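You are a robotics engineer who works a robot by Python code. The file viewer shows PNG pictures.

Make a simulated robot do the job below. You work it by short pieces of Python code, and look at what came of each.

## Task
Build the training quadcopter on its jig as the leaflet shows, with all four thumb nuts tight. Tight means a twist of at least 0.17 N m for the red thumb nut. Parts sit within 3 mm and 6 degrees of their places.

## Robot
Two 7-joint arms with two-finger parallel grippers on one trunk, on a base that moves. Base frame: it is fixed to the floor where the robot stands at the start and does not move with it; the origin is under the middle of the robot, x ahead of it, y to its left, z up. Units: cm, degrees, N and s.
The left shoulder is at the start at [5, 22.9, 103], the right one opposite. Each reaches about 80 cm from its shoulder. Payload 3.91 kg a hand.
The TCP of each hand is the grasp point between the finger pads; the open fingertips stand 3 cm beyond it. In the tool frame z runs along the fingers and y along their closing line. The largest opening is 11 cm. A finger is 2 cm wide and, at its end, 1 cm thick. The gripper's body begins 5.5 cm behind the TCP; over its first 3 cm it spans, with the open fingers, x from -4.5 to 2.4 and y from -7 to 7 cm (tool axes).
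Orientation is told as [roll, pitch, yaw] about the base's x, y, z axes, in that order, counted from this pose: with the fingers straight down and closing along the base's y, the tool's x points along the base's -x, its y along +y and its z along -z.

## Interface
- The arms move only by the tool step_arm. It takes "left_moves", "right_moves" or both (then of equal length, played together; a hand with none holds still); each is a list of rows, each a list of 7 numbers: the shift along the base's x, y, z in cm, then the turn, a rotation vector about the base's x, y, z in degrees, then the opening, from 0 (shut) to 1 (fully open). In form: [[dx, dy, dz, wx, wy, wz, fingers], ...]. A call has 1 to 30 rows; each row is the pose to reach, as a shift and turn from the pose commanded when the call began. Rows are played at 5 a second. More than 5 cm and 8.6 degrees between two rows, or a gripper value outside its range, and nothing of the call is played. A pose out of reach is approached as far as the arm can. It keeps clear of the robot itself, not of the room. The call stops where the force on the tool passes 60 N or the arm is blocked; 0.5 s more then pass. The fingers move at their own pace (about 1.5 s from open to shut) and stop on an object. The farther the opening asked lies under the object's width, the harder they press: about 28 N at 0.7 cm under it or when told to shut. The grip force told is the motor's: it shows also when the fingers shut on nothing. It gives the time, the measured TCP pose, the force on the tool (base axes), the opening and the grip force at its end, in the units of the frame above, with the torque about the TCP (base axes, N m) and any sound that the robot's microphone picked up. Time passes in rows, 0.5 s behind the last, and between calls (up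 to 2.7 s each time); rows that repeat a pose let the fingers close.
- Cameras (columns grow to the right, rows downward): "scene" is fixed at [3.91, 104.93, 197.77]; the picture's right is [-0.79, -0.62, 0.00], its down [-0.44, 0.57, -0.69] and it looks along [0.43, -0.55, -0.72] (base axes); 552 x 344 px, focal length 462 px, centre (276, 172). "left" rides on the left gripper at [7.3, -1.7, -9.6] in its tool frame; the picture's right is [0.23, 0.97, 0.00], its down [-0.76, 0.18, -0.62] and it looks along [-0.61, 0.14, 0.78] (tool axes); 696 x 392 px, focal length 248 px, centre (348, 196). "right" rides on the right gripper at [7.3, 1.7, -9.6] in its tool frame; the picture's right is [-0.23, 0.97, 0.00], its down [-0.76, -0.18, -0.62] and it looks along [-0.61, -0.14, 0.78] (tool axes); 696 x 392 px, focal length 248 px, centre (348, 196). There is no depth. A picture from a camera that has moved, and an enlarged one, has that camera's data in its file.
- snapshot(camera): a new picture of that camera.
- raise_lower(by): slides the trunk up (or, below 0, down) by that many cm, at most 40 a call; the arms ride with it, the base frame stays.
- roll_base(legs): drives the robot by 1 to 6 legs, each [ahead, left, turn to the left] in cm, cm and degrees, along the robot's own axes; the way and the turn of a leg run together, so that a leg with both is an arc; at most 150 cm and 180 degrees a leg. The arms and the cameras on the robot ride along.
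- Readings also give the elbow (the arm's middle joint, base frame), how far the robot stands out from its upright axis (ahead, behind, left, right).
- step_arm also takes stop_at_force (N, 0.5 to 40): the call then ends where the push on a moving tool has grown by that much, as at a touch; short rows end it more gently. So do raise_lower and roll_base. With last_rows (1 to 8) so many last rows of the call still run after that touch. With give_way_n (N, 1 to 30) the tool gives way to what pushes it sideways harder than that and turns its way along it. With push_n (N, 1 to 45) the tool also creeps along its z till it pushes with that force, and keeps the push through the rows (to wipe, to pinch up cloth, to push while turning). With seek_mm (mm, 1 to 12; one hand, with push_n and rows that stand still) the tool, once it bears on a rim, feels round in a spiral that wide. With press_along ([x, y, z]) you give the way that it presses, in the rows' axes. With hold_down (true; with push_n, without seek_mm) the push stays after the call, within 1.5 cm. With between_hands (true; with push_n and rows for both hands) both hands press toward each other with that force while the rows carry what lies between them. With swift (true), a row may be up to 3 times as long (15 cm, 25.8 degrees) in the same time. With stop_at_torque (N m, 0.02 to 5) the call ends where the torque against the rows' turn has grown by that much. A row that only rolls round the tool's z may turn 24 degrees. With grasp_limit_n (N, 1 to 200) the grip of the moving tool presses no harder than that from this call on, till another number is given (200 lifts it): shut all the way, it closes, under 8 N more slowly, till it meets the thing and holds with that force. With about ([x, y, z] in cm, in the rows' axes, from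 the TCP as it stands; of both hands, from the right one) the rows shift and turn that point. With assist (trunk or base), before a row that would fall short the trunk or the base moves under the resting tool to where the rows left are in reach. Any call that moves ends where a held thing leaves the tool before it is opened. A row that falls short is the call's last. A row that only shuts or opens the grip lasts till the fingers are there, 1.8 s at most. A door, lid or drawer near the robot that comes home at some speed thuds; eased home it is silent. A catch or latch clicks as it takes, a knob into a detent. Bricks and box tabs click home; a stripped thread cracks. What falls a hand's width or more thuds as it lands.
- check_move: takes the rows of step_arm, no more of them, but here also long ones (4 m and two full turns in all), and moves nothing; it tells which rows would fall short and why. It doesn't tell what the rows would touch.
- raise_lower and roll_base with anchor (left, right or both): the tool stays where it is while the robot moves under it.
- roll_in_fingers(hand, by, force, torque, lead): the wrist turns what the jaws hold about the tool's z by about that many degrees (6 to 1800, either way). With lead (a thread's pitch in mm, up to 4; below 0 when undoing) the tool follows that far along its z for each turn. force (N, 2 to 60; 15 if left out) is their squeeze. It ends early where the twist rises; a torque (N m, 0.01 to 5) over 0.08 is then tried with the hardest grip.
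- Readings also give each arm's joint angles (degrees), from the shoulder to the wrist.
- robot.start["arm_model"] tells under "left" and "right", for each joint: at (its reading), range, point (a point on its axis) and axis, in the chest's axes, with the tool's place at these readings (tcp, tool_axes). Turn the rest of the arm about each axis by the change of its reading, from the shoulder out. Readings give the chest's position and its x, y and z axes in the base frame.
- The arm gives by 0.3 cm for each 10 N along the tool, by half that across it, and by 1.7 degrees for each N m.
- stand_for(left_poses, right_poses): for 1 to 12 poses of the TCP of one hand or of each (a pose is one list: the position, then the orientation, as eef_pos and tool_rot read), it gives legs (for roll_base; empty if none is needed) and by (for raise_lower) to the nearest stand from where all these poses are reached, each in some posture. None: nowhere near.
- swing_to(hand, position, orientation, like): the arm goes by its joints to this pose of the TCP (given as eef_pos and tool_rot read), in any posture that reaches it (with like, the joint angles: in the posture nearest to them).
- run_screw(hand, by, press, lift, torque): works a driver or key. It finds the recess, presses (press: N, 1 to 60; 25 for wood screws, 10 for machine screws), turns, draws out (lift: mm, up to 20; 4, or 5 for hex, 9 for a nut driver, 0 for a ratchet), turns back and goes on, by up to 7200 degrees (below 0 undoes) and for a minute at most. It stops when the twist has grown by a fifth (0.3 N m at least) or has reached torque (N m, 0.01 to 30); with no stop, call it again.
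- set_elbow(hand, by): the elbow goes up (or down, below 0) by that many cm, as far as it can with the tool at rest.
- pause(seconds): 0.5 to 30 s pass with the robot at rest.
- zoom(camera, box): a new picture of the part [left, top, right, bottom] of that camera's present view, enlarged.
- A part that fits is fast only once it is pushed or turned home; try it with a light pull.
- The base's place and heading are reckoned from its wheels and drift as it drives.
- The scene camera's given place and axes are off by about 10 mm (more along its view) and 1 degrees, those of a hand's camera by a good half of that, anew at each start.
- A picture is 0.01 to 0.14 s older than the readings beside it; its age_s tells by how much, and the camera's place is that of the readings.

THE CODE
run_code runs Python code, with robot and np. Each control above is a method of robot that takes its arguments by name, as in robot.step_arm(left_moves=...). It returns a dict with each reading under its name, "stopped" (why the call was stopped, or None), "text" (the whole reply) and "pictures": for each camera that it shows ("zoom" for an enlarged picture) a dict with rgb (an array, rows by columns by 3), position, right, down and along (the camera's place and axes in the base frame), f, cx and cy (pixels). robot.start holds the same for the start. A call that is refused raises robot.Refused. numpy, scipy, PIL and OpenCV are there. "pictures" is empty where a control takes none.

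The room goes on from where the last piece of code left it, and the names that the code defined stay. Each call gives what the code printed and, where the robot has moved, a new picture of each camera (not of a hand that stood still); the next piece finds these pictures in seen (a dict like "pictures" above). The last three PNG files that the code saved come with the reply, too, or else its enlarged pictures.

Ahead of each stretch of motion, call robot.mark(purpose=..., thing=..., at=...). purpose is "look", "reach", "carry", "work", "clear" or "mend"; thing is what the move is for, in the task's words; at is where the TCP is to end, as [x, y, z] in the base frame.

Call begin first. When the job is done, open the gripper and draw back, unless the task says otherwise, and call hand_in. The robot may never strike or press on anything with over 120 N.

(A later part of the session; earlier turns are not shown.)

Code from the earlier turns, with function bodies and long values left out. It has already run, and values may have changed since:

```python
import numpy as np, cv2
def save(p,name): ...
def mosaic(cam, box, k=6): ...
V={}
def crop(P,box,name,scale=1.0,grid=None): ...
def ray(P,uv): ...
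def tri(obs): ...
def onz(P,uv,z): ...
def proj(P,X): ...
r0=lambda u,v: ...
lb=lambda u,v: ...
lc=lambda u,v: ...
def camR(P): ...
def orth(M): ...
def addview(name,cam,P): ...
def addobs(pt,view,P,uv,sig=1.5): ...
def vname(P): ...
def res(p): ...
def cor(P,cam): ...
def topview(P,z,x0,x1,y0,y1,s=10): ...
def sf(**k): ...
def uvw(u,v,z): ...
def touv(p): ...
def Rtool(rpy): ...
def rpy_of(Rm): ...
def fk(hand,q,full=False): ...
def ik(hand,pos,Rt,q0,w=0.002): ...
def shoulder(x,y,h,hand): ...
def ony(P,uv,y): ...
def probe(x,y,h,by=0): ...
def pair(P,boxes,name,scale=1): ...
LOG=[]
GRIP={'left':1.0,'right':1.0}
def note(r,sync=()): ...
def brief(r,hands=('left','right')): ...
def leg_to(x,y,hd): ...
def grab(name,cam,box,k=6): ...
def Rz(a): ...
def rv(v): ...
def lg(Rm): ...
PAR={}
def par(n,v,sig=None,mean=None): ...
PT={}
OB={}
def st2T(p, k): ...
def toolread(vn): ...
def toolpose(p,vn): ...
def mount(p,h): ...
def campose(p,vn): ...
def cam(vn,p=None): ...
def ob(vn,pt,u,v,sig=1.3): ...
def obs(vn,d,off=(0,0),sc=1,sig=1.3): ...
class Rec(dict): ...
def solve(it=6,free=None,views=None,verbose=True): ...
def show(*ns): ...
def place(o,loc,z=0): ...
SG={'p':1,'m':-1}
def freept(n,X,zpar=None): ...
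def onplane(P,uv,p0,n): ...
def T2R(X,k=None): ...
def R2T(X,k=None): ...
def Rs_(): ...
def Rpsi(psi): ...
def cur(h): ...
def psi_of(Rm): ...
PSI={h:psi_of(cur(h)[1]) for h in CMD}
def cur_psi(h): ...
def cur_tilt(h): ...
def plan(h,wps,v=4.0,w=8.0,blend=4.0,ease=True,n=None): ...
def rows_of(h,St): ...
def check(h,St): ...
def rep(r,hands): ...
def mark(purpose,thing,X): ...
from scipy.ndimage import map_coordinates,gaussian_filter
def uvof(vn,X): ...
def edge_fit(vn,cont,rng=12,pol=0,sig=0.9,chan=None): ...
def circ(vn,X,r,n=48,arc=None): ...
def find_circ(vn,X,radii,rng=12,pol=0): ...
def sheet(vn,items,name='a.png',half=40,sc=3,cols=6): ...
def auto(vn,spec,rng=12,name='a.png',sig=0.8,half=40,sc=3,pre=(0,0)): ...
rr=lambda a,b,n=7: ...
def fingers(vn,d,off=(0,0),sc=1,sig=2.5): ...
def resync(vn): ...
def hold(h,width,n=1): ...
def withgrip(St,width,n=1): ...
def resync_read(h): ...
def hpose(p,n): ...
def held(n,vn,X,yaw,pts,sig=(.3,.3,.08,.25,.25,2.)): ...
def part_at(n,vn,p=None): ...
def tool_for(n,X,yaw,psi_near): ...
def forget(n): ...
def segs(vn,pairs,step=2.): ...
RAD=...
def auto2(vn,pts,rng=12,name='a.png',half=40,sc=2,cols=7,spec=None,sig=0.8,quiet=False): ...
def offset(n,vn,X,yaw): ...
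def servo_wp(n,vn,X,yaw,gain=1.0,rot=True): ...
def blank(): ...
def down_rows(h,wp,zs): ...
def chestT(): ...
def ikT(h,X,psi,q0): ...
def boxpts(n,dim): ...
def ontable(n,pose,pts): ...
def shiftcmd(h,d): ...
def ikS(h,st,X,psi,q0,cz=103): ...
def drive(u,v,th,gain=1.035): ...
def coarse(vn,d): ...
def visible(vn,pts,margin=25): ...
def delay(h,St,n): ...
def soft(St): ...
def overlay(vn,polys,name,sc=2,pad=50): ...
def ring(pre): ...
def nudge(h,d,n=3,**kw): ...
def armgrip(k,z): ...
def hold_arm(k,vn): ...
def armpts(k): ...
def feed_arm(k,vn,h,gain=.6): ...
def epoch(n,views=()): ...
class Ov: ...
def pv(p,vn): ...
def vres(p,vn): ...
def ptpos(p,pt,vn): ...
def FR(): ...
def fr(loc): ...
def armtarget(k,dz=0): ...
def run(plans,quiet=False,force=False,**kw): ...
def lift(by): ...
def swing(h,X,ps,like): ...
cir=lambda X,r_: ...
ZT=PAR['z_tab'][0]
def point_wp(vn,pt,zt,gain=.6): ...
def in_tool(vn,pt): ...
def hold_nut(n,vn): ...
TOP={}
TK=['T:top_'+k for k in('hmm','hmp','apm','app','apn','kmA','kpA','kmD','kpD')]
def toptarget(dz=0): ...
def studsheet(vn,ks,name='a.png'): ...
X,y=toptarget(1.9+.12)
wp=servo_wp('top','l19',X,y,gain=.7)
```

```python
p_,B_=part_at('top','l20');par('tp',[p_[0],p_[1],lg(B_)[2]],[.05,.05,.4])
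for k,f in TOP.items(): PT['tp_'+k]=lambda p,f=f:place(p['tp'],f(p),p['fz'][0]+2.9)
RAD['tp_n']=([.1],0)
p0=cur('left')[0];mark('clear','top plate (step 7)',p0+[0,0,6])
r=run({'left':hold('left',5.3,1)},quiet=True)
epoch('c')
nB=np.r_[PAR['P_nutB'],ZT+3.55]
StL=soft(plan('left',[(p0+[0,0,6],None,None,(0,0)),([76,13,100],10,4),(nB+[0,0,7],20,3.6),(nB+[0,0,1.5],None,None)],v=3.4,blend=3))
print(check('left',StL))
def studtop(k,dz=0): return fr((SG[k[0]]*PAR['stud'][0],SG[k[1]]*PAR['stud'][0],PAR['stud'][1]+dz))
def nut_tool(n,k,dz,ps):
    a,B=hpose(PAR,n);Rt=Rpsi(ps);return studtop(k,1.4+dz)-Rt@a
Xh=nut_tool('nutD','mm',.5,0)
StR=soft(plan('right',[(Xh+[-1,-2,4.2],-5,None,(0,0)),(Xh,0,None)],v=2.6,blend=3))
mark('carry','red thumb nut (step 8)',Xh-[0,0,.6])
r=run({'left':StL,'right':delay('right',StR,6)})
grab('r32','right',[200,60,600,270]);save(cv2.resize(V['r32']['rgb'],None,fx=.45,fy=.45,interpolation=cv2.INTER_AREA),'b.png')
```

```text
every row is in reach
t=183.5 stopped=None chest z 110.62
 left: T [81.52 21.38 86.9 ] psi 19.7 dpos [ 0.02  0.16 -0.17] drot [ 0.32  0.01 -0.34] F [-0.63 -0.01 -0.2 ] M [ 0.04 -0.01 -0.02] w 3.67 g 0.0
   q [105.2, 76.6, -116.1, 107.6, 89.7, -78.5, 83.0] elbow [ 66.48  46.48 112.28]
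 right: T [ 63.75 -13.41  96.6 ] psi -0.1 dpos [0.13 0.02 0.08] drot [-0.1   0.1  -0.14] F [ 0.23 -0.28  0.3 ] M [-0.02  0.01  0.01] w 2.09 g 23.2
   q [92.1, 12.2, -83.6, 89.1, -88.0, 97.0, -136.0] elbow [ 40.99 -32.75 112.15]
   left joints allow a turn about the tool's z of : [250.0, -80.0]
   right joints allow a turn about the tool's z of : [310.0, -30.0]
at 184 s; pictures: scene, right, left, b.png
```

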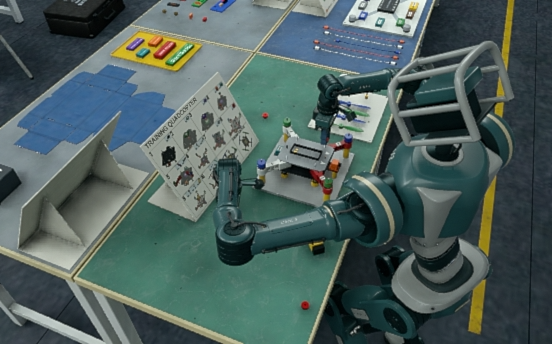

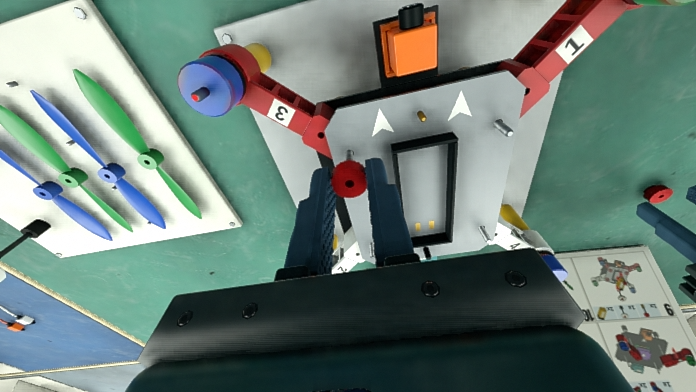

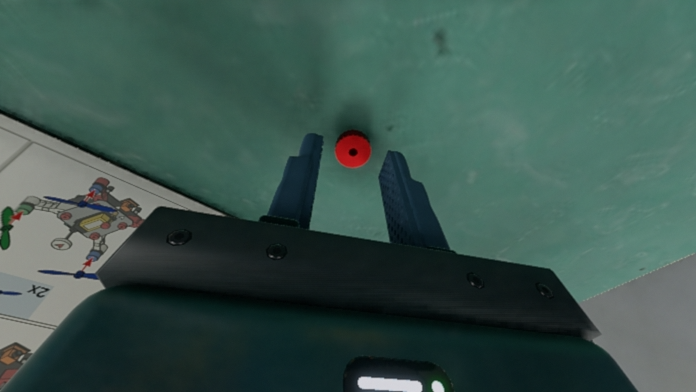

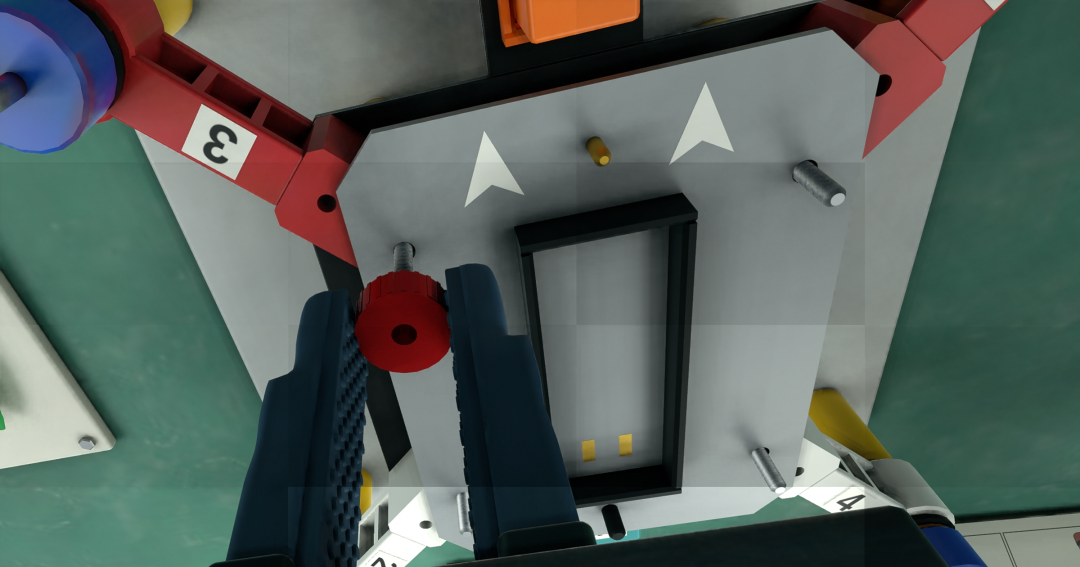

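```python
TPA=['tp_a'+b+k for b in 'pm' for k in 'tpmn']
auto2('r32',TPA+['tp_n','stud_mp','stud_pp','tp_kmA','tp_kpD','T:nutD_c'],rng=20,cols=7);solve(5)
def nutoff(n,vn,k):
    d=part_at(n,vn)[0]-studtop(k,1.4);t,Rt=toolpose(PAR,vn);print(n,'bottom minus stud tip',np.round(d,3),'tool tilt',lg(Rt@Rpsi(psi_of(Rt)).T)[:2],'tool-cmd',t-cur(V[vn]['cam'])[0]);return d
nutoff('nutD','r32','mm');show('df_c','tp','v_r32')
overlay('r32',[cir(studtop('mm',-1.6),.25),cir(studtop('mm',-.8),.25),cir(part_at('nutD','r32')[0],1.1)],'b.png',3)
```

```text
tp_apt r0.00 s13 [5.0,0.6] | tp_app r0.00 s12 [4.9,0.9] | tp_apm r0.00 s13 [4.8,0.7] | tp_apn r0.00 s13 [4.7,0.9] | tp_amt r0.00 s14 [2.7,0.7] | tp_amp r0.00 s13 [2.9,1.2] | tp_amm r0.00 s14 [2.4,1.3] | tp_amn r0.00 s14 [2.6,1.2] | tp_n r0.10 s13 [3.0,-0.4] | stud_mp r0.15 s15 [5.0,5.6] | stud_pp r0.15 s14 [-0.9,6.1] | tp_kmA r0.00 s9 [2.8,2.9] | tp_kpD r0.00 s8 [2.1,2.9] | T:nutD_c r0.29 s10 [-0.1,-0.1]
l19 6 rms 0.16 []
l20 5 rms 0.17 []
r32 14 rms 0.19 []
nutD bottom minus stud tip [ 0.13 -0.03  0.59] tool tilt [-0.08  0.19] tool-cmd [ 0.12 -0.01  0.09]
df_c [0.004, -0.005, -0.28] +- [0.025, 0.025, 0.11]
tp [68.597, -8.381, 0.147] +- [0.037, 0.038, 0.109]
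v_r32 [-0.002, 0.002, -0.062, -0.021, 0.015, 0.029] +- [0.033, 0.033, 0.023, 0.069, 0.063, 0.075]
at 184 s; pictures: a.png, b.png
```

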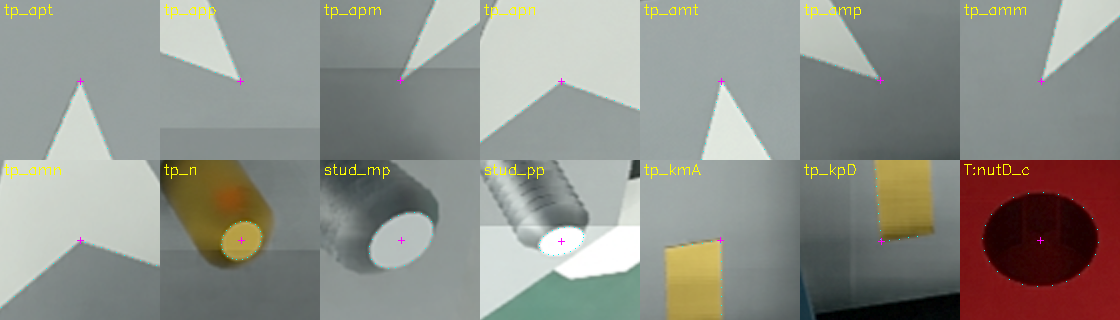

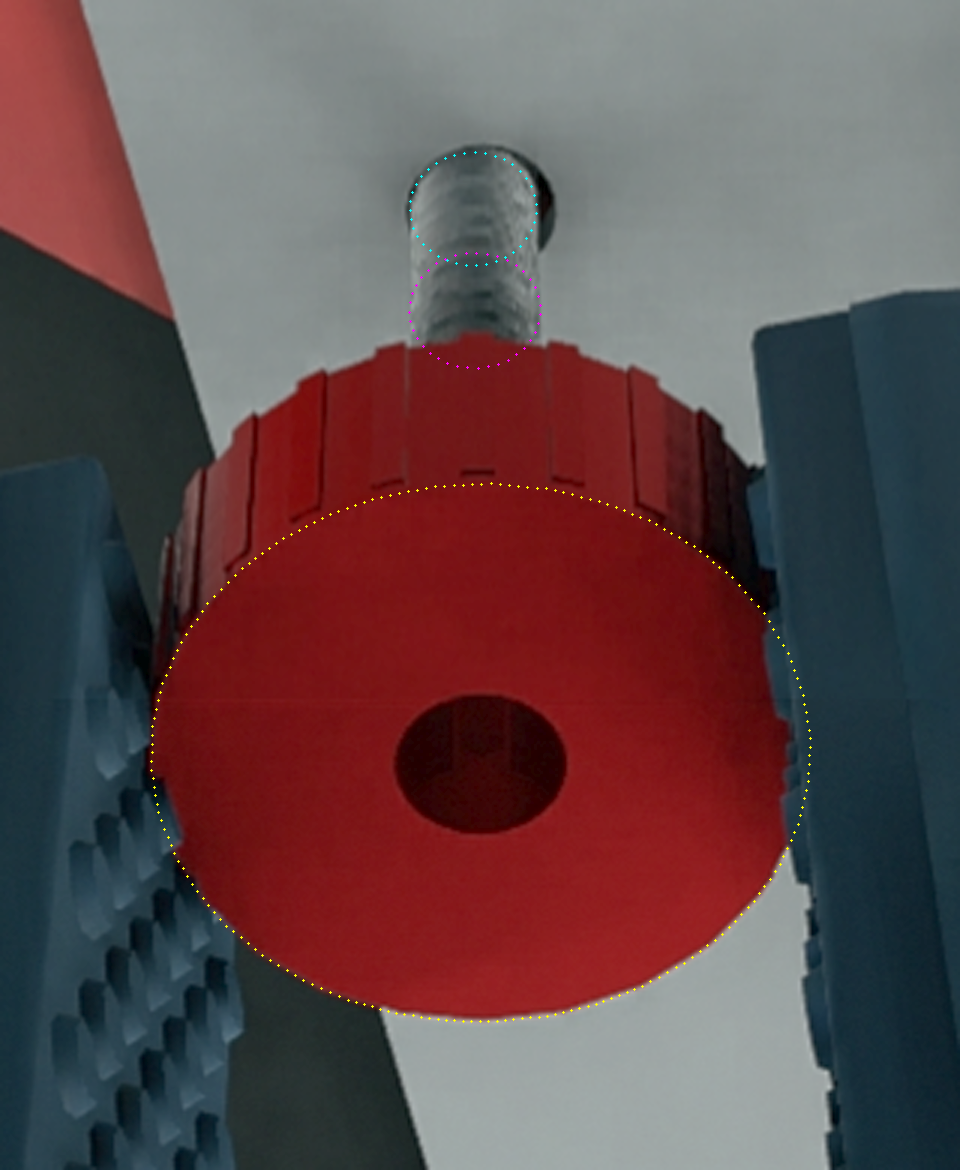

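```python
def nut_down(n,vn,k,gain=.7,zs=(0,.12,.24,.34,.44,.54,.64,.76,.9,1.05,1.2,1.35,1.5,1.65,1.8,1.95),F=3):
    h=V[vn]['cam'];d=part_at(n,vn)[0]-studtop(k,1.4);pc,_=cur(h)
    return run({h:down_rows(h,(pc-[gain*d[0],gain*d[1],d[2]-.3],),zs)},stop_at_force=F)
r=nut_down('nutD','r32','mm')
grab('r33','right',[280,60,560,270])
auto2('r33',TPA+['tp_n','stud_mp','stud_pp','T:nutD_c'],rng=20,cols=12);solve(5);nutoff('nutD','r33','mm')
overlay('r33',[cir(studtop('mm',-1.6),.25),cir(studtop('mm',-.8),.25),cir(part_at('nutD','r33')[0],1.1)],'b.png',2)
```

```text
t=187.3 stopped=stopped in row 16 (right hand): the force on the tool changed by as much as was asked; the commanded pose now lies on the row's line, as far along as the tool got chest z 110.62
 right: T [ 63.73 -13.48  94.78] psi -0.1 dpos [0. 0. 0.] drot [0. 0. 0.] F [-0.43  0.65 -0.5 ] M [-0.04  0.02  0.01] w 2.09 g 23.6
   q [90.3, 12.6, -84.9, 89.7, -89.6, 95.4, -135.8] elbow [ 40.81 -32.64 111.06]
   right joints allow a turn about the tool's z of : [310.0, -30.0]
   stopped in row 16 (right hand) : the force on the tool changed by as much as was asked; the commanded pose now lies on the row's line, as far along as the tool got
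tp_apt r0.00 s13 [-14.6,9.1] | tp_app r0.00 s11 [-13.9,8.0] | tp_apm r0.00 s13 [-13.4,8.5] | tp_apn r0.00 s12 [-13.3,8.4] | tp_amt r0.00 s14 [-14.0,10.3] | tp_amp r0.00 s13 [-13.2,9.6] | tp_amm r0.00 s16 [-13.0,10.1] | tp_amn r0.00 s15 [-12.7,9.9] | tp_n r0.10 s14 [-15.0,9.9] | stud_mp r0.15 s16 [-12.8,6.2] | stud_pp r0.15 s1 [-0.1,-19.3] | T:nutD_c r0.29 s11 [0.2,-0.7]
l20 5 rms 0.16 []
r32 14 rms 0.79 [('stud_pp', [3.6, -1.4])]
r33 12 rms 5.56 [('stud_pp', [-2.4, 27.0])]
nutD bottom minus stud tip [-0.02 -0.03 -1.31] tool tilt [-0.07  0.17] tool-cmd [-0.08 -0.01 -0.07]
at 187 s; pictures: scene, right, a.png, b.png
```

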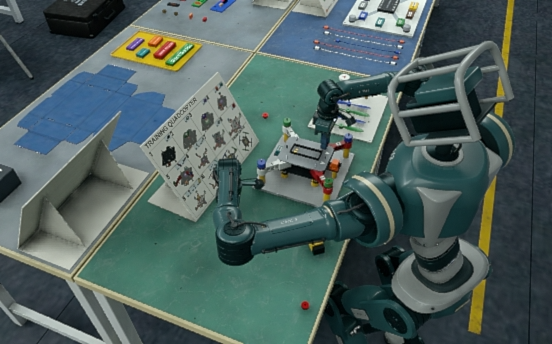

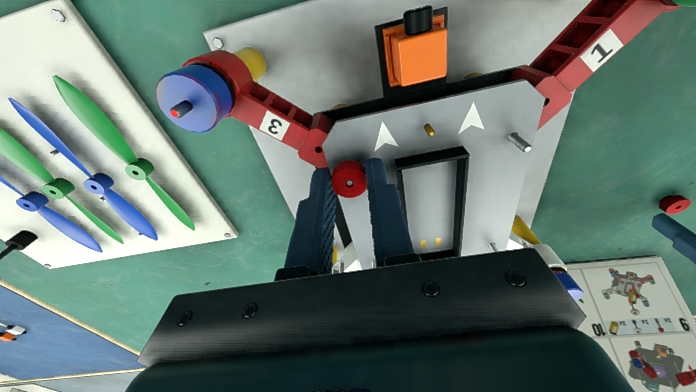

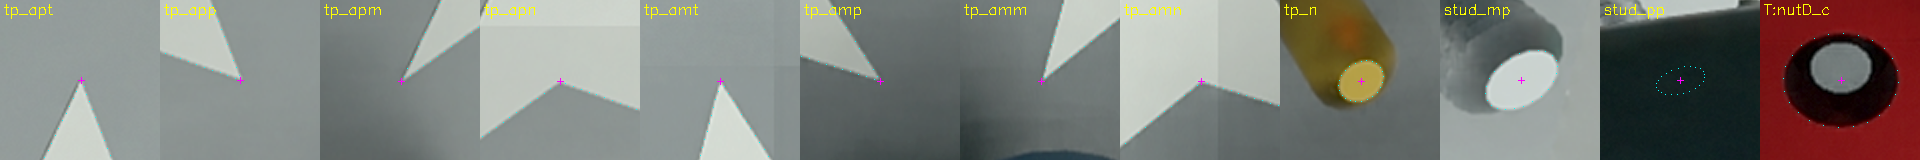

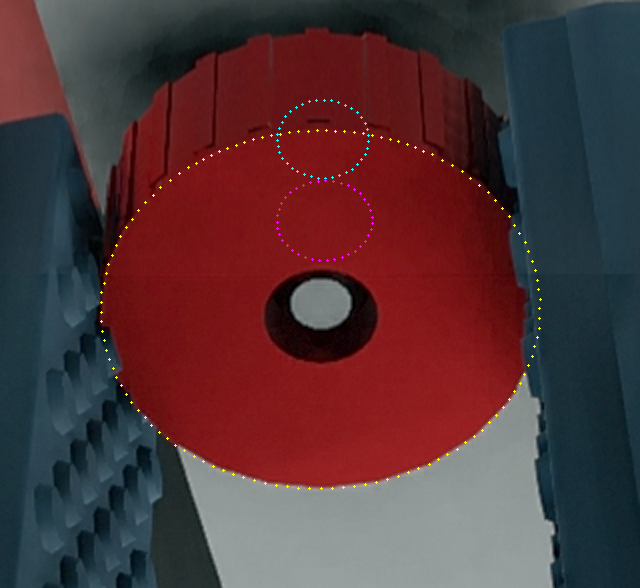

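```python
OB['r33'].pop('stud_pp');solve(4,verbose=0);nutoff('nutD','r33','mm')
def roll(h,**kw):
    r=note(robot.roll_in_fingers(hand=h,**kw));j0=LOG[-2][h+'_joint angles'][6];j1=r[h+'_joint angles'][6]
    PSI[h]=PSI[h]+(-(j1-j0) if h=='right' else (j1-j0));resync_read(h);GRIP[h]=r[h+'_width']/11;PSI[h]=cur_psi(h)
    rep(r,[h]);return r
mark('work','red thumb nut (step 8)',cur('right')[0]-[0,0,.3])
r=roll('right',by=360,force=15,torque=0.22,lead=1.0)
print(r['text'][-600:])
```

```text
nutD bottom minus stud tip [ 0.05 -0.01 -1.34] tool tilt [-0.04  0.23] tool-cmd [-0.05  0.01 -0.1 ]
t=204.3 stopped=None chest z 110.62
 right: T [ 63.67 -13.47  94.73] psi 179.8 dpos [0. 0. 0.] drot [0. 0. 0.] F [-0.11  0.66 -0.2 ] M [ 0.   -0.02  0.01] w 3.32 g 0.1
   q [90.1, 12.8, -84.7, 89.8, -89.6, 95.3, 44.2] elbow [ 40.72 -32.69 110.96]
   left_mean force : [0.02, -0.12, -0.17]
   right_mean force : [-0.02, 0.19, -0.01]
   fingers rolled : 360.0
   strokes : 3

right_eef_pos: [66.24, 5.85, 94.73]
right_tool_rot: [-0.4, -0.3, -163.1]
right_wrist_force: [-0.3, 0.6, -0.2]
right_mean force: [-0.02, 0.19, -0.01]
right_moment: [0.01, -0.02, 0.01]
right_width: 3.32
right_finger_force: 0.1
right_joint angles: [90.1, 12.8, -84.7, 89.8, -89.6, 95.3, 44.2]
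right_elbow: [49.97, -19.28, 110.96]
trunk travel left (down, up): [-32.6, 17.7]
robot x, y, heading: [23.33, 17.05, -16.0]
stands out: [53.9, 29.5, 59.1, 33.4]
chest position: [23.58, 17.23, 110.62]
chest axes: [[0.9611, -0.2761, 0.0], [0.2761, 0.9611, 0.0], [0.0, 0.0, 1.0]]
fingers rolled: 360.0
strokes: 3
at 204 s; pictures: scene, right
```

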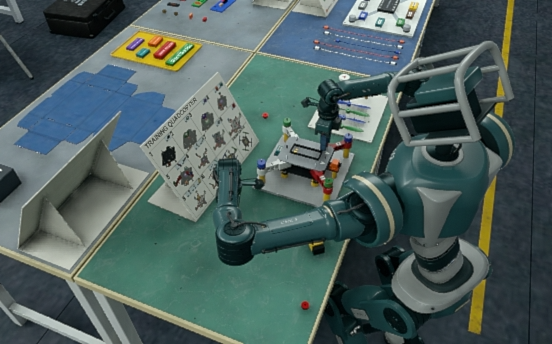

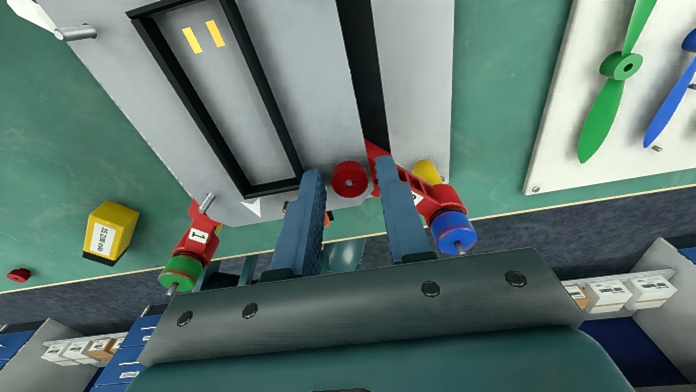

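```python
grab('r34','right',[30,0,500,270])
auto2('r34',visible('r34',['tp_kmA','tp_kpA','tp_kmD','tp_kpD','stud_mp','stud_pp','stud_mm','tp_apt','tp_app']),rng=20,cols=12);solve(5)
def nut_height(vn,k):
    # nut top from its rim and the stud axis
    X=studtop(k,0);best=None;out=[]
    p,nr=circ(vn,X,.29);o,s_=edge_fit(vn,(p,nr),25,1)
    a=uvof(vn,X+[0,0,.1])-uvof(vn,X);uv=uvof(vn,X)+o
    dz=0.1*(o@a)/(a@a);lat=(o[0]*a[1]-o[1]*a[0])/np.linalg.norm(a)
    print(f'nut top minus stud tip {dz:.3f} (home -0.2), sideways px {lat:.1f}');sheet(vn,[(k,uv,p+o)],'b.png',150,2);return dz
nut_height('r34','mm');t,Rt=toolpose(PAR,'r34');print(t-studtop('mm'))
```

```text
tp_kmA r0.00 s13 [2.8,9.2] | tp_kpA r0.00 s14 [2.3,8.4] | tp_kmD r0.00 s13 [4.0,8.6] | tp_kpD r0.00 s13 [3.5,7.6] | stud_mp r0.15 s10 [3.9,7.4] | stud_pp r0.15 s16 [1.2,11.0] | stud_mm r0.15 s13 [4.8,4.4] | tp_apt r0.00 s13 [4.2,7.1] | tp_app r0.00 s13 [4.2,7.4]
r32 14 rms 0.31 []
r33 11 rms 0.49 []
r34 9 rms 0.33 []
nut top minus stud tip 0.019 (home -0.2), sideways px -0.4
[-0.   -0.01  2.13]
at 204 s; pictures: a.png, b.png
```

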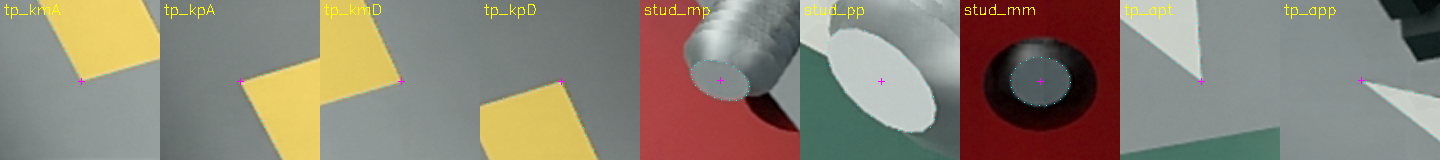

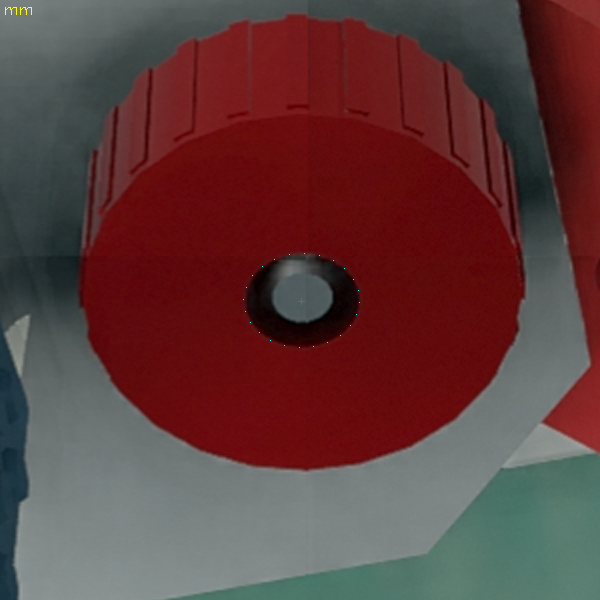

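```python
r=roll('right',by=1500,force=15,torque=0.22,lead=0.8)
print(r['text'][-400:])
grab('r35','right',[270,110,430,250])
auto2('r35',['stud_mm'],rng=25,name=None);solve(3,verbose=0);nut_height('r35','mm')
```

```text
t=277.1 stopped=it turns too hard, or the strokes slip, at about 0.21 N m chest z 110.62
 right: T [ 63.61 -13.36  94.24] psi 159.7 dpos [0. 0. 0.] drot [0. 0. 0.] F [-0.33  0.63  0.6 ] M [-0.04  0.01 -0.01] w 3.35 g 0.1
   q [88.8, 13.0, -83.8, 90.2, -90.7, 95.5, 64.2] elbow [ 40.9  -32.9  110.07]
   left_mean force : [-0.11, 0.06, -0.25]
   right_mean force : [-0.05, -0.04, 0.1]
   fingers rolled : 1081.0
   strokes : 9
0.2, -90.7, 95.5, 64.2]
right_elbow: [50.2, -19.44, 110.07]
trunk travel left (down, up): [-32.6, 17.7]
robot x, y, heading: [23.33, 17.05, -16.0]
stands out: [54.3, 29.5, 59.1, 33.6]
chest position: [23.58, 17.23, 110.62]
chest axes: [[0.9611, -0.2761, 0.0], [0.2761, 0.9611, 0.0], [0.0, 0.0, 1.0]]
fingers rolled: 1081.0
strokes: 9
stopped: it turns too hard, or the strokes slip, at about 0.21 N m
stud_mm r0.15 s11 [-3.4,9.9]
nut top minus stud tip -0.201 (home -0.2), sideways px -0.3
at 277 s; pictures: scene, right, b.png
```

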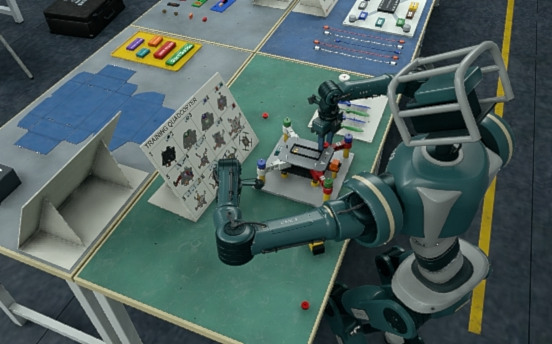

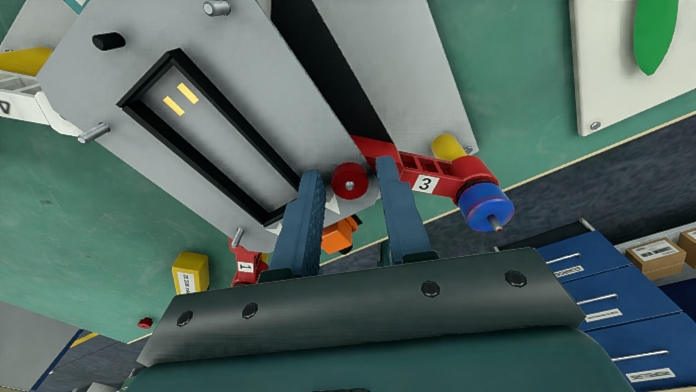

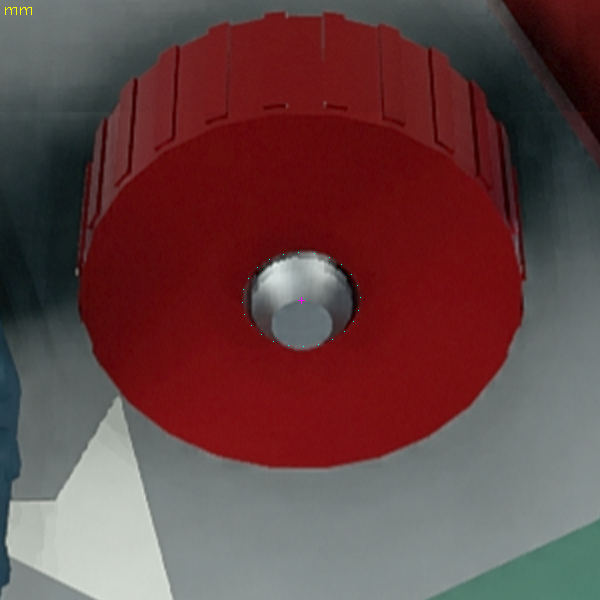

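```python
def twist_rows(h,angles):
    s_=plan(h,[(None,None,None)],n=1)[-1];return np.array([s_-np.r_[0,0,0,a,0,0,0] for a in angles])
r=run({'right':hold('right',0,2)});grab('r36','right',[310,140,390,210])
r=run({'right':twist_rows('right',np.arange(1,21)*0.75)},stop_at_torque=0.25)
ms=[r['right_moment'][2]]
for i in range(3):
    r=note(robot.pause(seconds=.5));ms.append(r['right_moment'][2])
print(ms,r['right_joint angles'][6])
grab('r37','right',[310,140,390,210]);save(np.hstack([V['r36']['rgb'],V['r37']['rgb']]),'b.png')
```

```text
t=278.1 stopped=None chest z 110.62
 right: T [ 63.61 -13.37  94.24] psi 159.6 dpos [ 0. -0.  0.] drot [-0.   0.  -0.1] F [ 0.13  0.07 -0.3 ] M [-0.   -0.01 -0.03] w 2.06 g 28.1
   q [88.8, 13.0, -83.8, 90.2, -90.7, 95.5, 64.3] elbow [ 40.9  -32.91 110.07]
   left_mean force : [0.13, 0.06, 0.28]
   right_mean force : [0.21, -0.04, 0.24]
   right joints allow a turn about the tool's z of : [110.0, -230.0]
t=285.1 stopped=None chest z 110.63
 right: T [ 63.58 -13.34  94.24] psi 145.6 dpos [-0.03  0.03  0.  ] drot [0.02 0.08 0.9 ] F [0.07 1.24 0.4 ] M [0.03 0.   0.14] w 2.06 g 27.8
   q [88.8, 12.9, -83.8, 90.2, -90.7, 95.6, 78.5] elbow [ 40.66 -32.82 110.37]
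   right joints allow a turn about the tool's z of : [90.0, -250.0]
[0.14, 0.15, 0.09, 0.06] 78.8
at 287 s; pictures: scene, right, b.png
```

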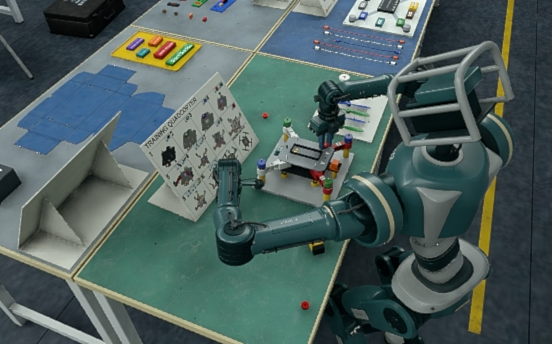

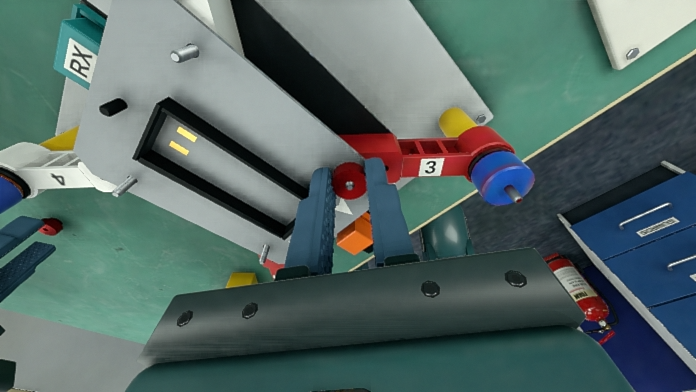

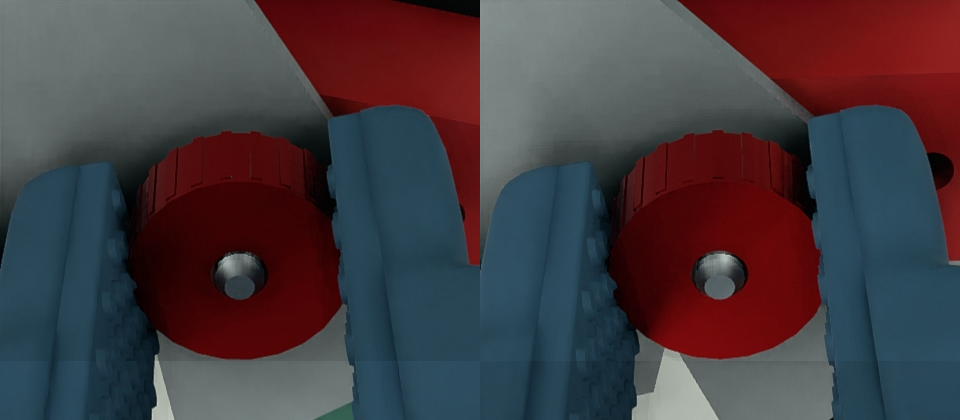

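```python
def knurl(vn,k,ztop=-0.2):
    X=studtop(k,ztop);Q=cam(vn);o,s_=edge_fit(vn,circ(vn,X,.29),25,1)
    d=Q['position']-X;a0=np.degrees(np.arctan2(d[1],d[0]));ang=np.arange(np.round(a0)-45,np.round(a0)+45,.25)
    g=np.asarray(Q['rgb'],float).sum(2);rows=[]
    for dz in np.linspace(.03,.88,50):
        P_=X+np.stack([1.11*np.cos(np.radians(ang)),1.11*np.sin(np.radians(ang)),0*ang-dz],1);uv=proj(Q,P_)+o
        rows.append(map_coordinates(g,[uv[:,1]-.5,uv[:,0]-.5],order=1))
    return ang,np.array(rows),psi_of(toolpose(PAR,vn)[1])
ims=[]
for vn in ('r35','r36','r37'):
    ang,im,ps=knurl(vn,'mm');pr=im[15:45].mean(0);pr=pr/gaussian_filter(pr,20)-1
    ph=[np.degrees(np.angle((pr*np.exp(1j*np.radians(ang*24*m))).sum()))/(24*m) for m in (1,2,3,4)]
    print(vn,round(ps,2),ang[0],np.round(ph,2))
    full=np.zeros((50,4*130));i0=int(round((ang[0]%360-270)*4));full[:,i0:i0+len(ang)]=np.clip(128+400*(im/gaussian_filter(im,(3,20))-1),0,255);ims.append(full)
save(cv2.resize(np.vstack(ims),None,fx=3,fy=3).astype(np.uint8),'a.png')
```

```text
r35 159.68 -77.0 [-3.34 -3.29 -0.82 -1.54]
r36 159.6 -77.0 [-6.3   3.52 -1.17 -1.78]
r37 145.13 -91.0 [ 6.74 -1.83 -1.99  0.82]
Traceback (most recent call last):
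  File "code92", line 15, in <module>
    full=np.zeros((50,4*130));i0=int(round((ang[0]%360-270)*4));full[:,i0:i0+len(ang)]=np.clip(128+400*(im/gaussian_filter(im,(3,20))-1),0,255);ims.append(full)
                                                                ~~~~^^^^^^^^^^^^^^^^^^
ValueError: could not broadcast input array from shape (50,360) into shape (50,0)
at 287 s; pictures: none, as the robot has not moved
```

```python
ims=[]
for vn in ('r34','r35','r36','r37'):
    ang,im,ps=knurl(vn,'mm',0.019 if vn=='r34' else -.2)
    full=np.zeros((52,4*140));i0=int(round(((ang[0]+180)%360-180+95)*4));full[:50,i0:i0+len(ang)]=np.clip(128+400*(im/gaussian_filter(im,(3,20))-1),0,255)[:,:560-i0];ims.append(full)
im=cv2.resize(np.vstack(ims),None,fx=3,fy=3).astype(np.uint8)
for a in range(-90,45,15): cv2.putText(im,str(a),((a+95)*12,12),0,.5,255,1)
save(im,'a.png')
```

```text
at 287 s; pictures: a.png
```

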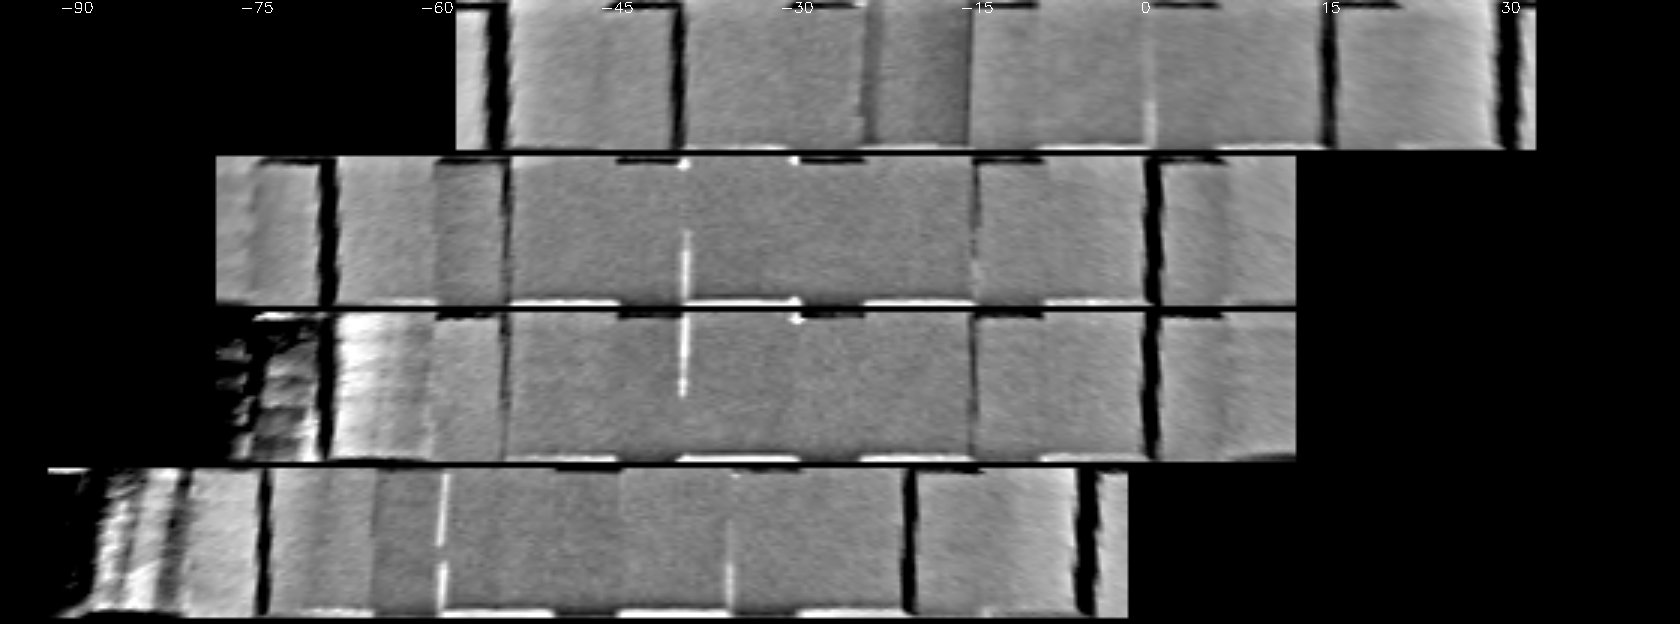

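```python
def kphase(vn,k):
    ang,im,ps=knurl(vn,k);mid=slice(60,300)
    pr=(im[48:50].mean(0)/gaussian_filter(im[36:44].mean(0),6))[mid];pr=pr-pr.mean()
    z=(-pr*np.exp(1j*np.radians(ang[mid]*24))).sum()
    return round(float(np.degrees(np.angle(z))/24%15),2),round(ps,1)
print([kphase(v,'mm') for v in('r35','r36','r37')])
r=note(robot.pause(seconds=2));print(r['right_moment'],r['right_joint angles'][6])
grab('r38','right',[310,140,390,210]);print(kphase('r38','mm'))
resync_read('right');t0=r['t']
r=run({'right':twist_rows('right',np.arange(1,9)*2.5)},stop_at_torque=0.2);print(r['t']-t0)
grab('r39','right',[310,140,390,210]);print(kphase('r39','mm'));save(np.hstack([V['r38']['rgb'],V['r39']['rgb']]),'b.png')
```

```text
[(4.26, np.float64(159.7)), (3.61, np.float64(159.6)), (13.79, np.float64(145.1))]
[0.0, 0.04, 0.08] 78.8
(14.02, np.float64(145.1))
t=291.6 stopped=None chest z 110.63
 right: T [ 63.62 -13.39  94.24] psi 125.4 dpos [ 0.02 -0.04  0.  ] drot [-0.25 -0.17  0.3 ] F [0.46 0.48 2.1 ] M [ 0.03 -0.02  0.2 ] w 2.12 g 27.3
   q [88.8, 12.9, -83.8, 90.1, -90.9, 95.7, 98.7] elbow [ 40.79 -32.74 109.88]
   right joints allow a turn about the tool's z of : [70.0, -270.0]
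3.0
(12.25, np.float64(125.4))
at 292 s; pictures: scene, right, b.png
```

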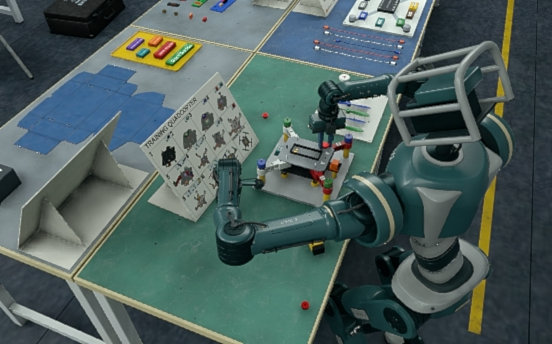

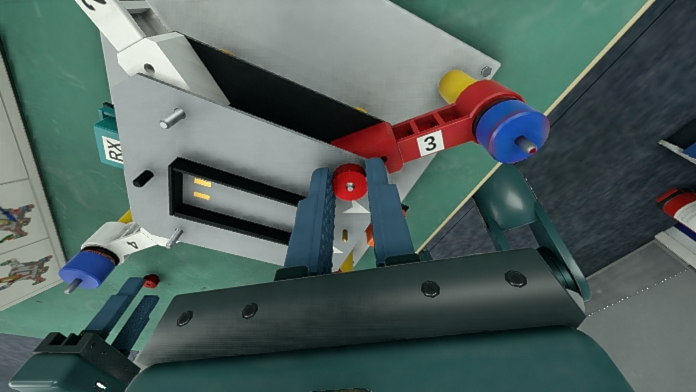

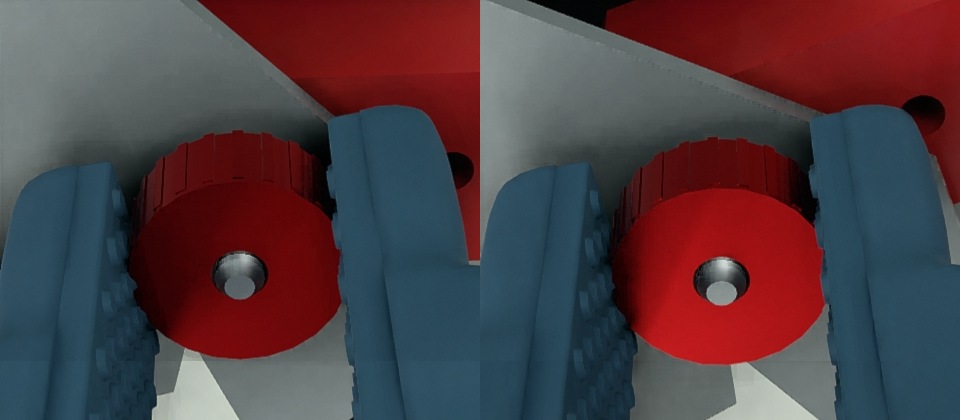

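```python
grab('l21','left',[295,100,410,205]);auto2('l21',['nutB'],rng=30,name=None);solve(4,verbose=0);print(in_tool('l21','nutB'))
p0=cur('right')[0];mark('clear','red thumb nut (step 8)',[53,-33,101])
r=run({'right':hold('right',3.3,1)},quiet=True)
StR=plan('right',[(p0+[0,0,6.5],None,None,(0,0)),([53,-33,101],-250,3.6)],v=3,blend=3);print(check('right',StR))
StL=plan('left',[(point_wp('l21','nutB',ZT+3.55),)],v=.6)
mark('reach','red thumb nut (step 8)',np.r_[PAR['P_nutB'],ZT+3.55])
r=run({'right':StR,'left':delay('left',StL,len(StR)-len(StL))})
grab('l22','left',[295,110,410,215]);auto2('l22',['nutB'],rng=30,name='a.png',half=130,sc=1);solve(4,verbose=0);print(in_tool('l22','nutB'))
```

```text
nutB r0.29 s10 [10.9,1.0]
[0.07 0.   3.52]
every row is in reach
t=295.0 stopped=None chest z 110.44
 right: T [ 52.99 -32.99 101.05] psi 109.7 dpos [-0.01  0.01  0.05] drot [ 0.1  -0.28 -0.25] F [ 0.45 -0.24 -0.3 ] M [0.01 0.01 0.01] w 3.57 g 0.1
   q [97.5, 47.0, -82.3, 100.6, -82.6, 101.6, 91.8] elbow [ 24.91 -42.09 113.81]
 left: T [81.55 21.33 85.59] psi 19.6 dpos [ 0.07  0.12 -0.06] drot [ 0.32  0.01 -0.34] F [ 0.21 -0.69 -0.3 ] M [-0.   -0.07 -0.01] w 3.67 g 0.0
   q [103.6, 76.2, -116.6, 107.0, 89.0, -76.6, 83.0] elbow [ 66.79  46.14 111.54]
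   left joints allow a turn about the tool's z of : [250.0, -80.0]
   right joints allow a turn about the tool's z of : [80.0, -260.0]
nutB r0.29 s11 [10.8,11.6]
[0.11 0.02 2.1 ]
at 295 s; pictures: scene, right, left, a.png
```

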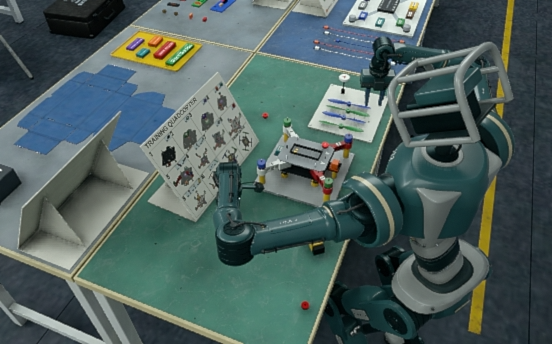

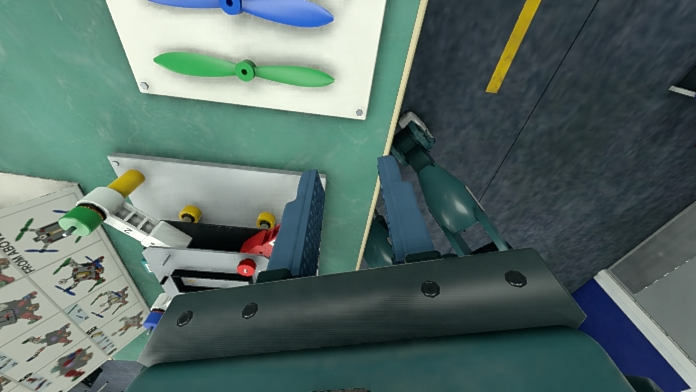

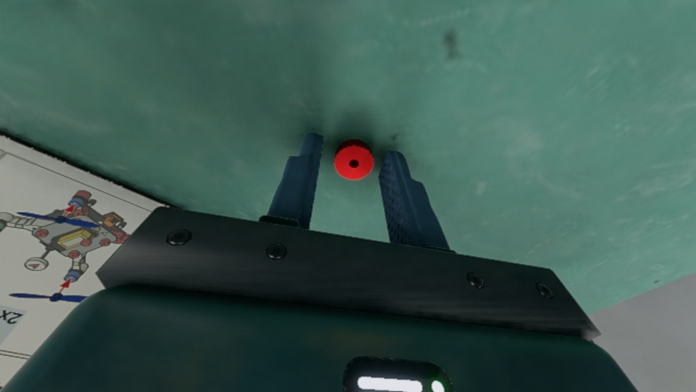

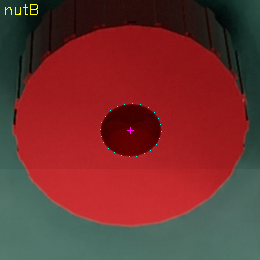

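```python
def nut_in_tool(vn,uv):
    Q=cam(vn);o,d=ray(Q,uv);t,Rt=toolpose(PAR,vn);best=[]
    for zt in np.arange(1.7,4.2,.04):
        s_=(zt-(o-t)@Rt[:,2])/(d@Rt[:,2]);X=o+d*s_;p,nr=circ(vn,X,1.1,96);m=nr[:,1]>-0.3
        off,sc=edge_fit(vn,(p[m],nr[m]),0.01)
        best.append((sc*(np.abs(off).max()<.6),Rt.T@(X-t)))
    return max(best,key=lambda b:b[0])
print(nut_in_tool('r30',OB['r30']['T:nutD_c'][0]),nut_in_tool('l22',OB['l22']['nutB'][0]))
Rt=toolpose(PAR,'l22')[1];dx=in_tool('l22','nutB')[0]
St=plan('left',[(cur('left')[0]+Rt[:,0]*dx*.85,)],n=1);St=withgrip(np.vstack([St,St]),1.3,5)
r=run({'left':St})
grab('l23','left',[295,110,410,215]);hold_nut('nutB','l23');print(nut_in_tool('l23',OB['l23']['T:nutB_c'][0]))
```

```text
(np.float64(9.890050607012517), array([ 0.  , -0.01,  2.14])) (np.float64(11.033373099074403), array([0.11, 0.03, 2.1 ]))
t=297.0 stopped=None chest z 110.44
 left: T [81.56 21.16 85.56] psi 19.6 dpos [ 0.17 -0.01 -0.09] drot [ 0.32  0.01 -0.34] F [0.62 0.65 0.  ] M [ 0.03 -0.02 -0.02] w 2.07 g 22.4
   q [103.7, 76.3, -116.5, 107.3, 89.0, -76.8, 83.2] elbow [ 66.58  46.3  112.04]
   left_mean force : [-0.13, 0.0, -0.2]
   right_mean force : [0.0, 0.12, 0.08]
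   left joints allow a turn about the tool's z of : [250.0, -80.0]
T:nutB_c r0.29 s12 [-10.7,-6.5]
[ 0.01 -0.03  2.16]
(np.float64(8.247075262725682), array([-0.07, -0.01,  2.3 ]))
at 297 s; pictures: scene, left, a.png
```

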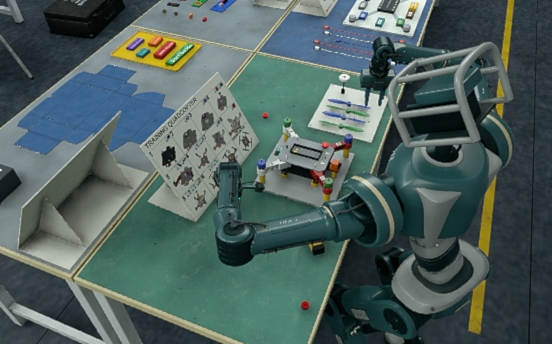

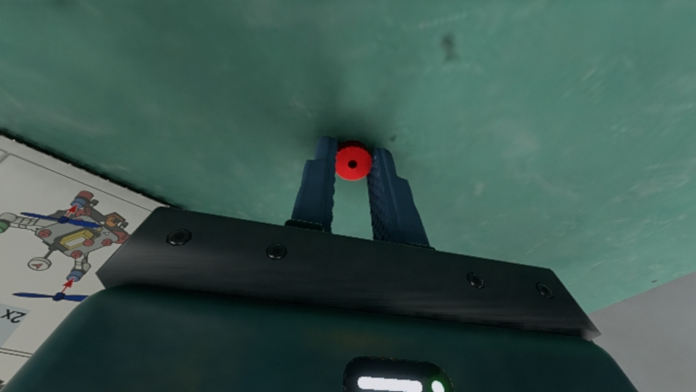

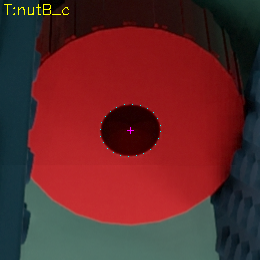

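```python
Xh=nut_tool('nutB','pp',.45,30);p0=cur('left')[0]
St=soft(plan('left',[(p0+[-1.5,-1,13.5],None,None,(0,0)),(Xh+[0,0,2.9],30,None),(Xh,None,None)],v=3,blend=3.5))
mark('carry','red thumb nut (step 8)',Xh-[0,0,1.75])
r=run({'left':St});epoch('d')
grab('l24','left',[100,0,460,220]);save(cv2.resize(V['l24']['rgb'],None,fx=.4,fy=.4,interpolation=cv2.INTER_AREA),'b.png')
GK=['tp_k'+a+b for a in 'pm' for b in 'AD']
auto2('l24',visible('l24',GK+['stud_pm','T:nutB_c']),rng=25,cols=7);solve(5);nutoff('nutB','l24','pp');show('df_d','tp','v_l24')
overlay('l24',[cir(studtop('pp',-1.6),.25),cir(studtop('pp',-.8),.25),cir(part_at('nutB','l24')[0],1.1)],'c.png',2)
```

```text
t=300.6 stopped=None chest z 110.74
 left: T [73.53 -3.26 96.54] psi 29.5 dpos [-0.03  0.13  0.02] drot [ 0.48  0.16 -0.45] F [ 0.   0.  -0.4] M [-0.01  0.03  0.03] w 2.07 g 22.7
   q [108.6, 35.7, -105.8, 98.0, 104.4, -84.0, 122.1] elbow [ 73.01  26.6  118.1 ]
   left joints allow a turn about the tool's z of : [290.0, -50.0]
tp_kpA r0.00 s8 [-1.5,-1.6] | tp_kpD r0.00 s7 [-0.8,-2.6] | tp_kmA r0.00 s9 [-1.4,-1.5] | tp_kmD r0.00 s8 [-0.7,-2.3] | stud_pm r0.15 s11 [-5.0,-13.7] | T:nutB_c r0.29 s11 [-0.0,0.1]
l22 1 rms 0.27 []
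l23 1 rms 0.05 []
l24 6 rms 0.35 []
nutB bottom minus stud tip [0.   0.19 0.5 ] tool tilt [0.46 0.11] tool-cmd [-0.01  0.17  0.05]
df_d [-0.018, -0.017, -0.214] +- [0.022, 0.023, 0.196]
tp [68.601, -8.391, 0.264] +- [0.035, 0.037, 0.088]
v_l24 [0.001, 0.021, 0.001, -0.005, -0.001, 0.044] +- [0.024, 0.022, 0.038, 0.078, 0.079, 0.074]
at 301 s; pictures: scene, left, b.png, a.png, c.png
```

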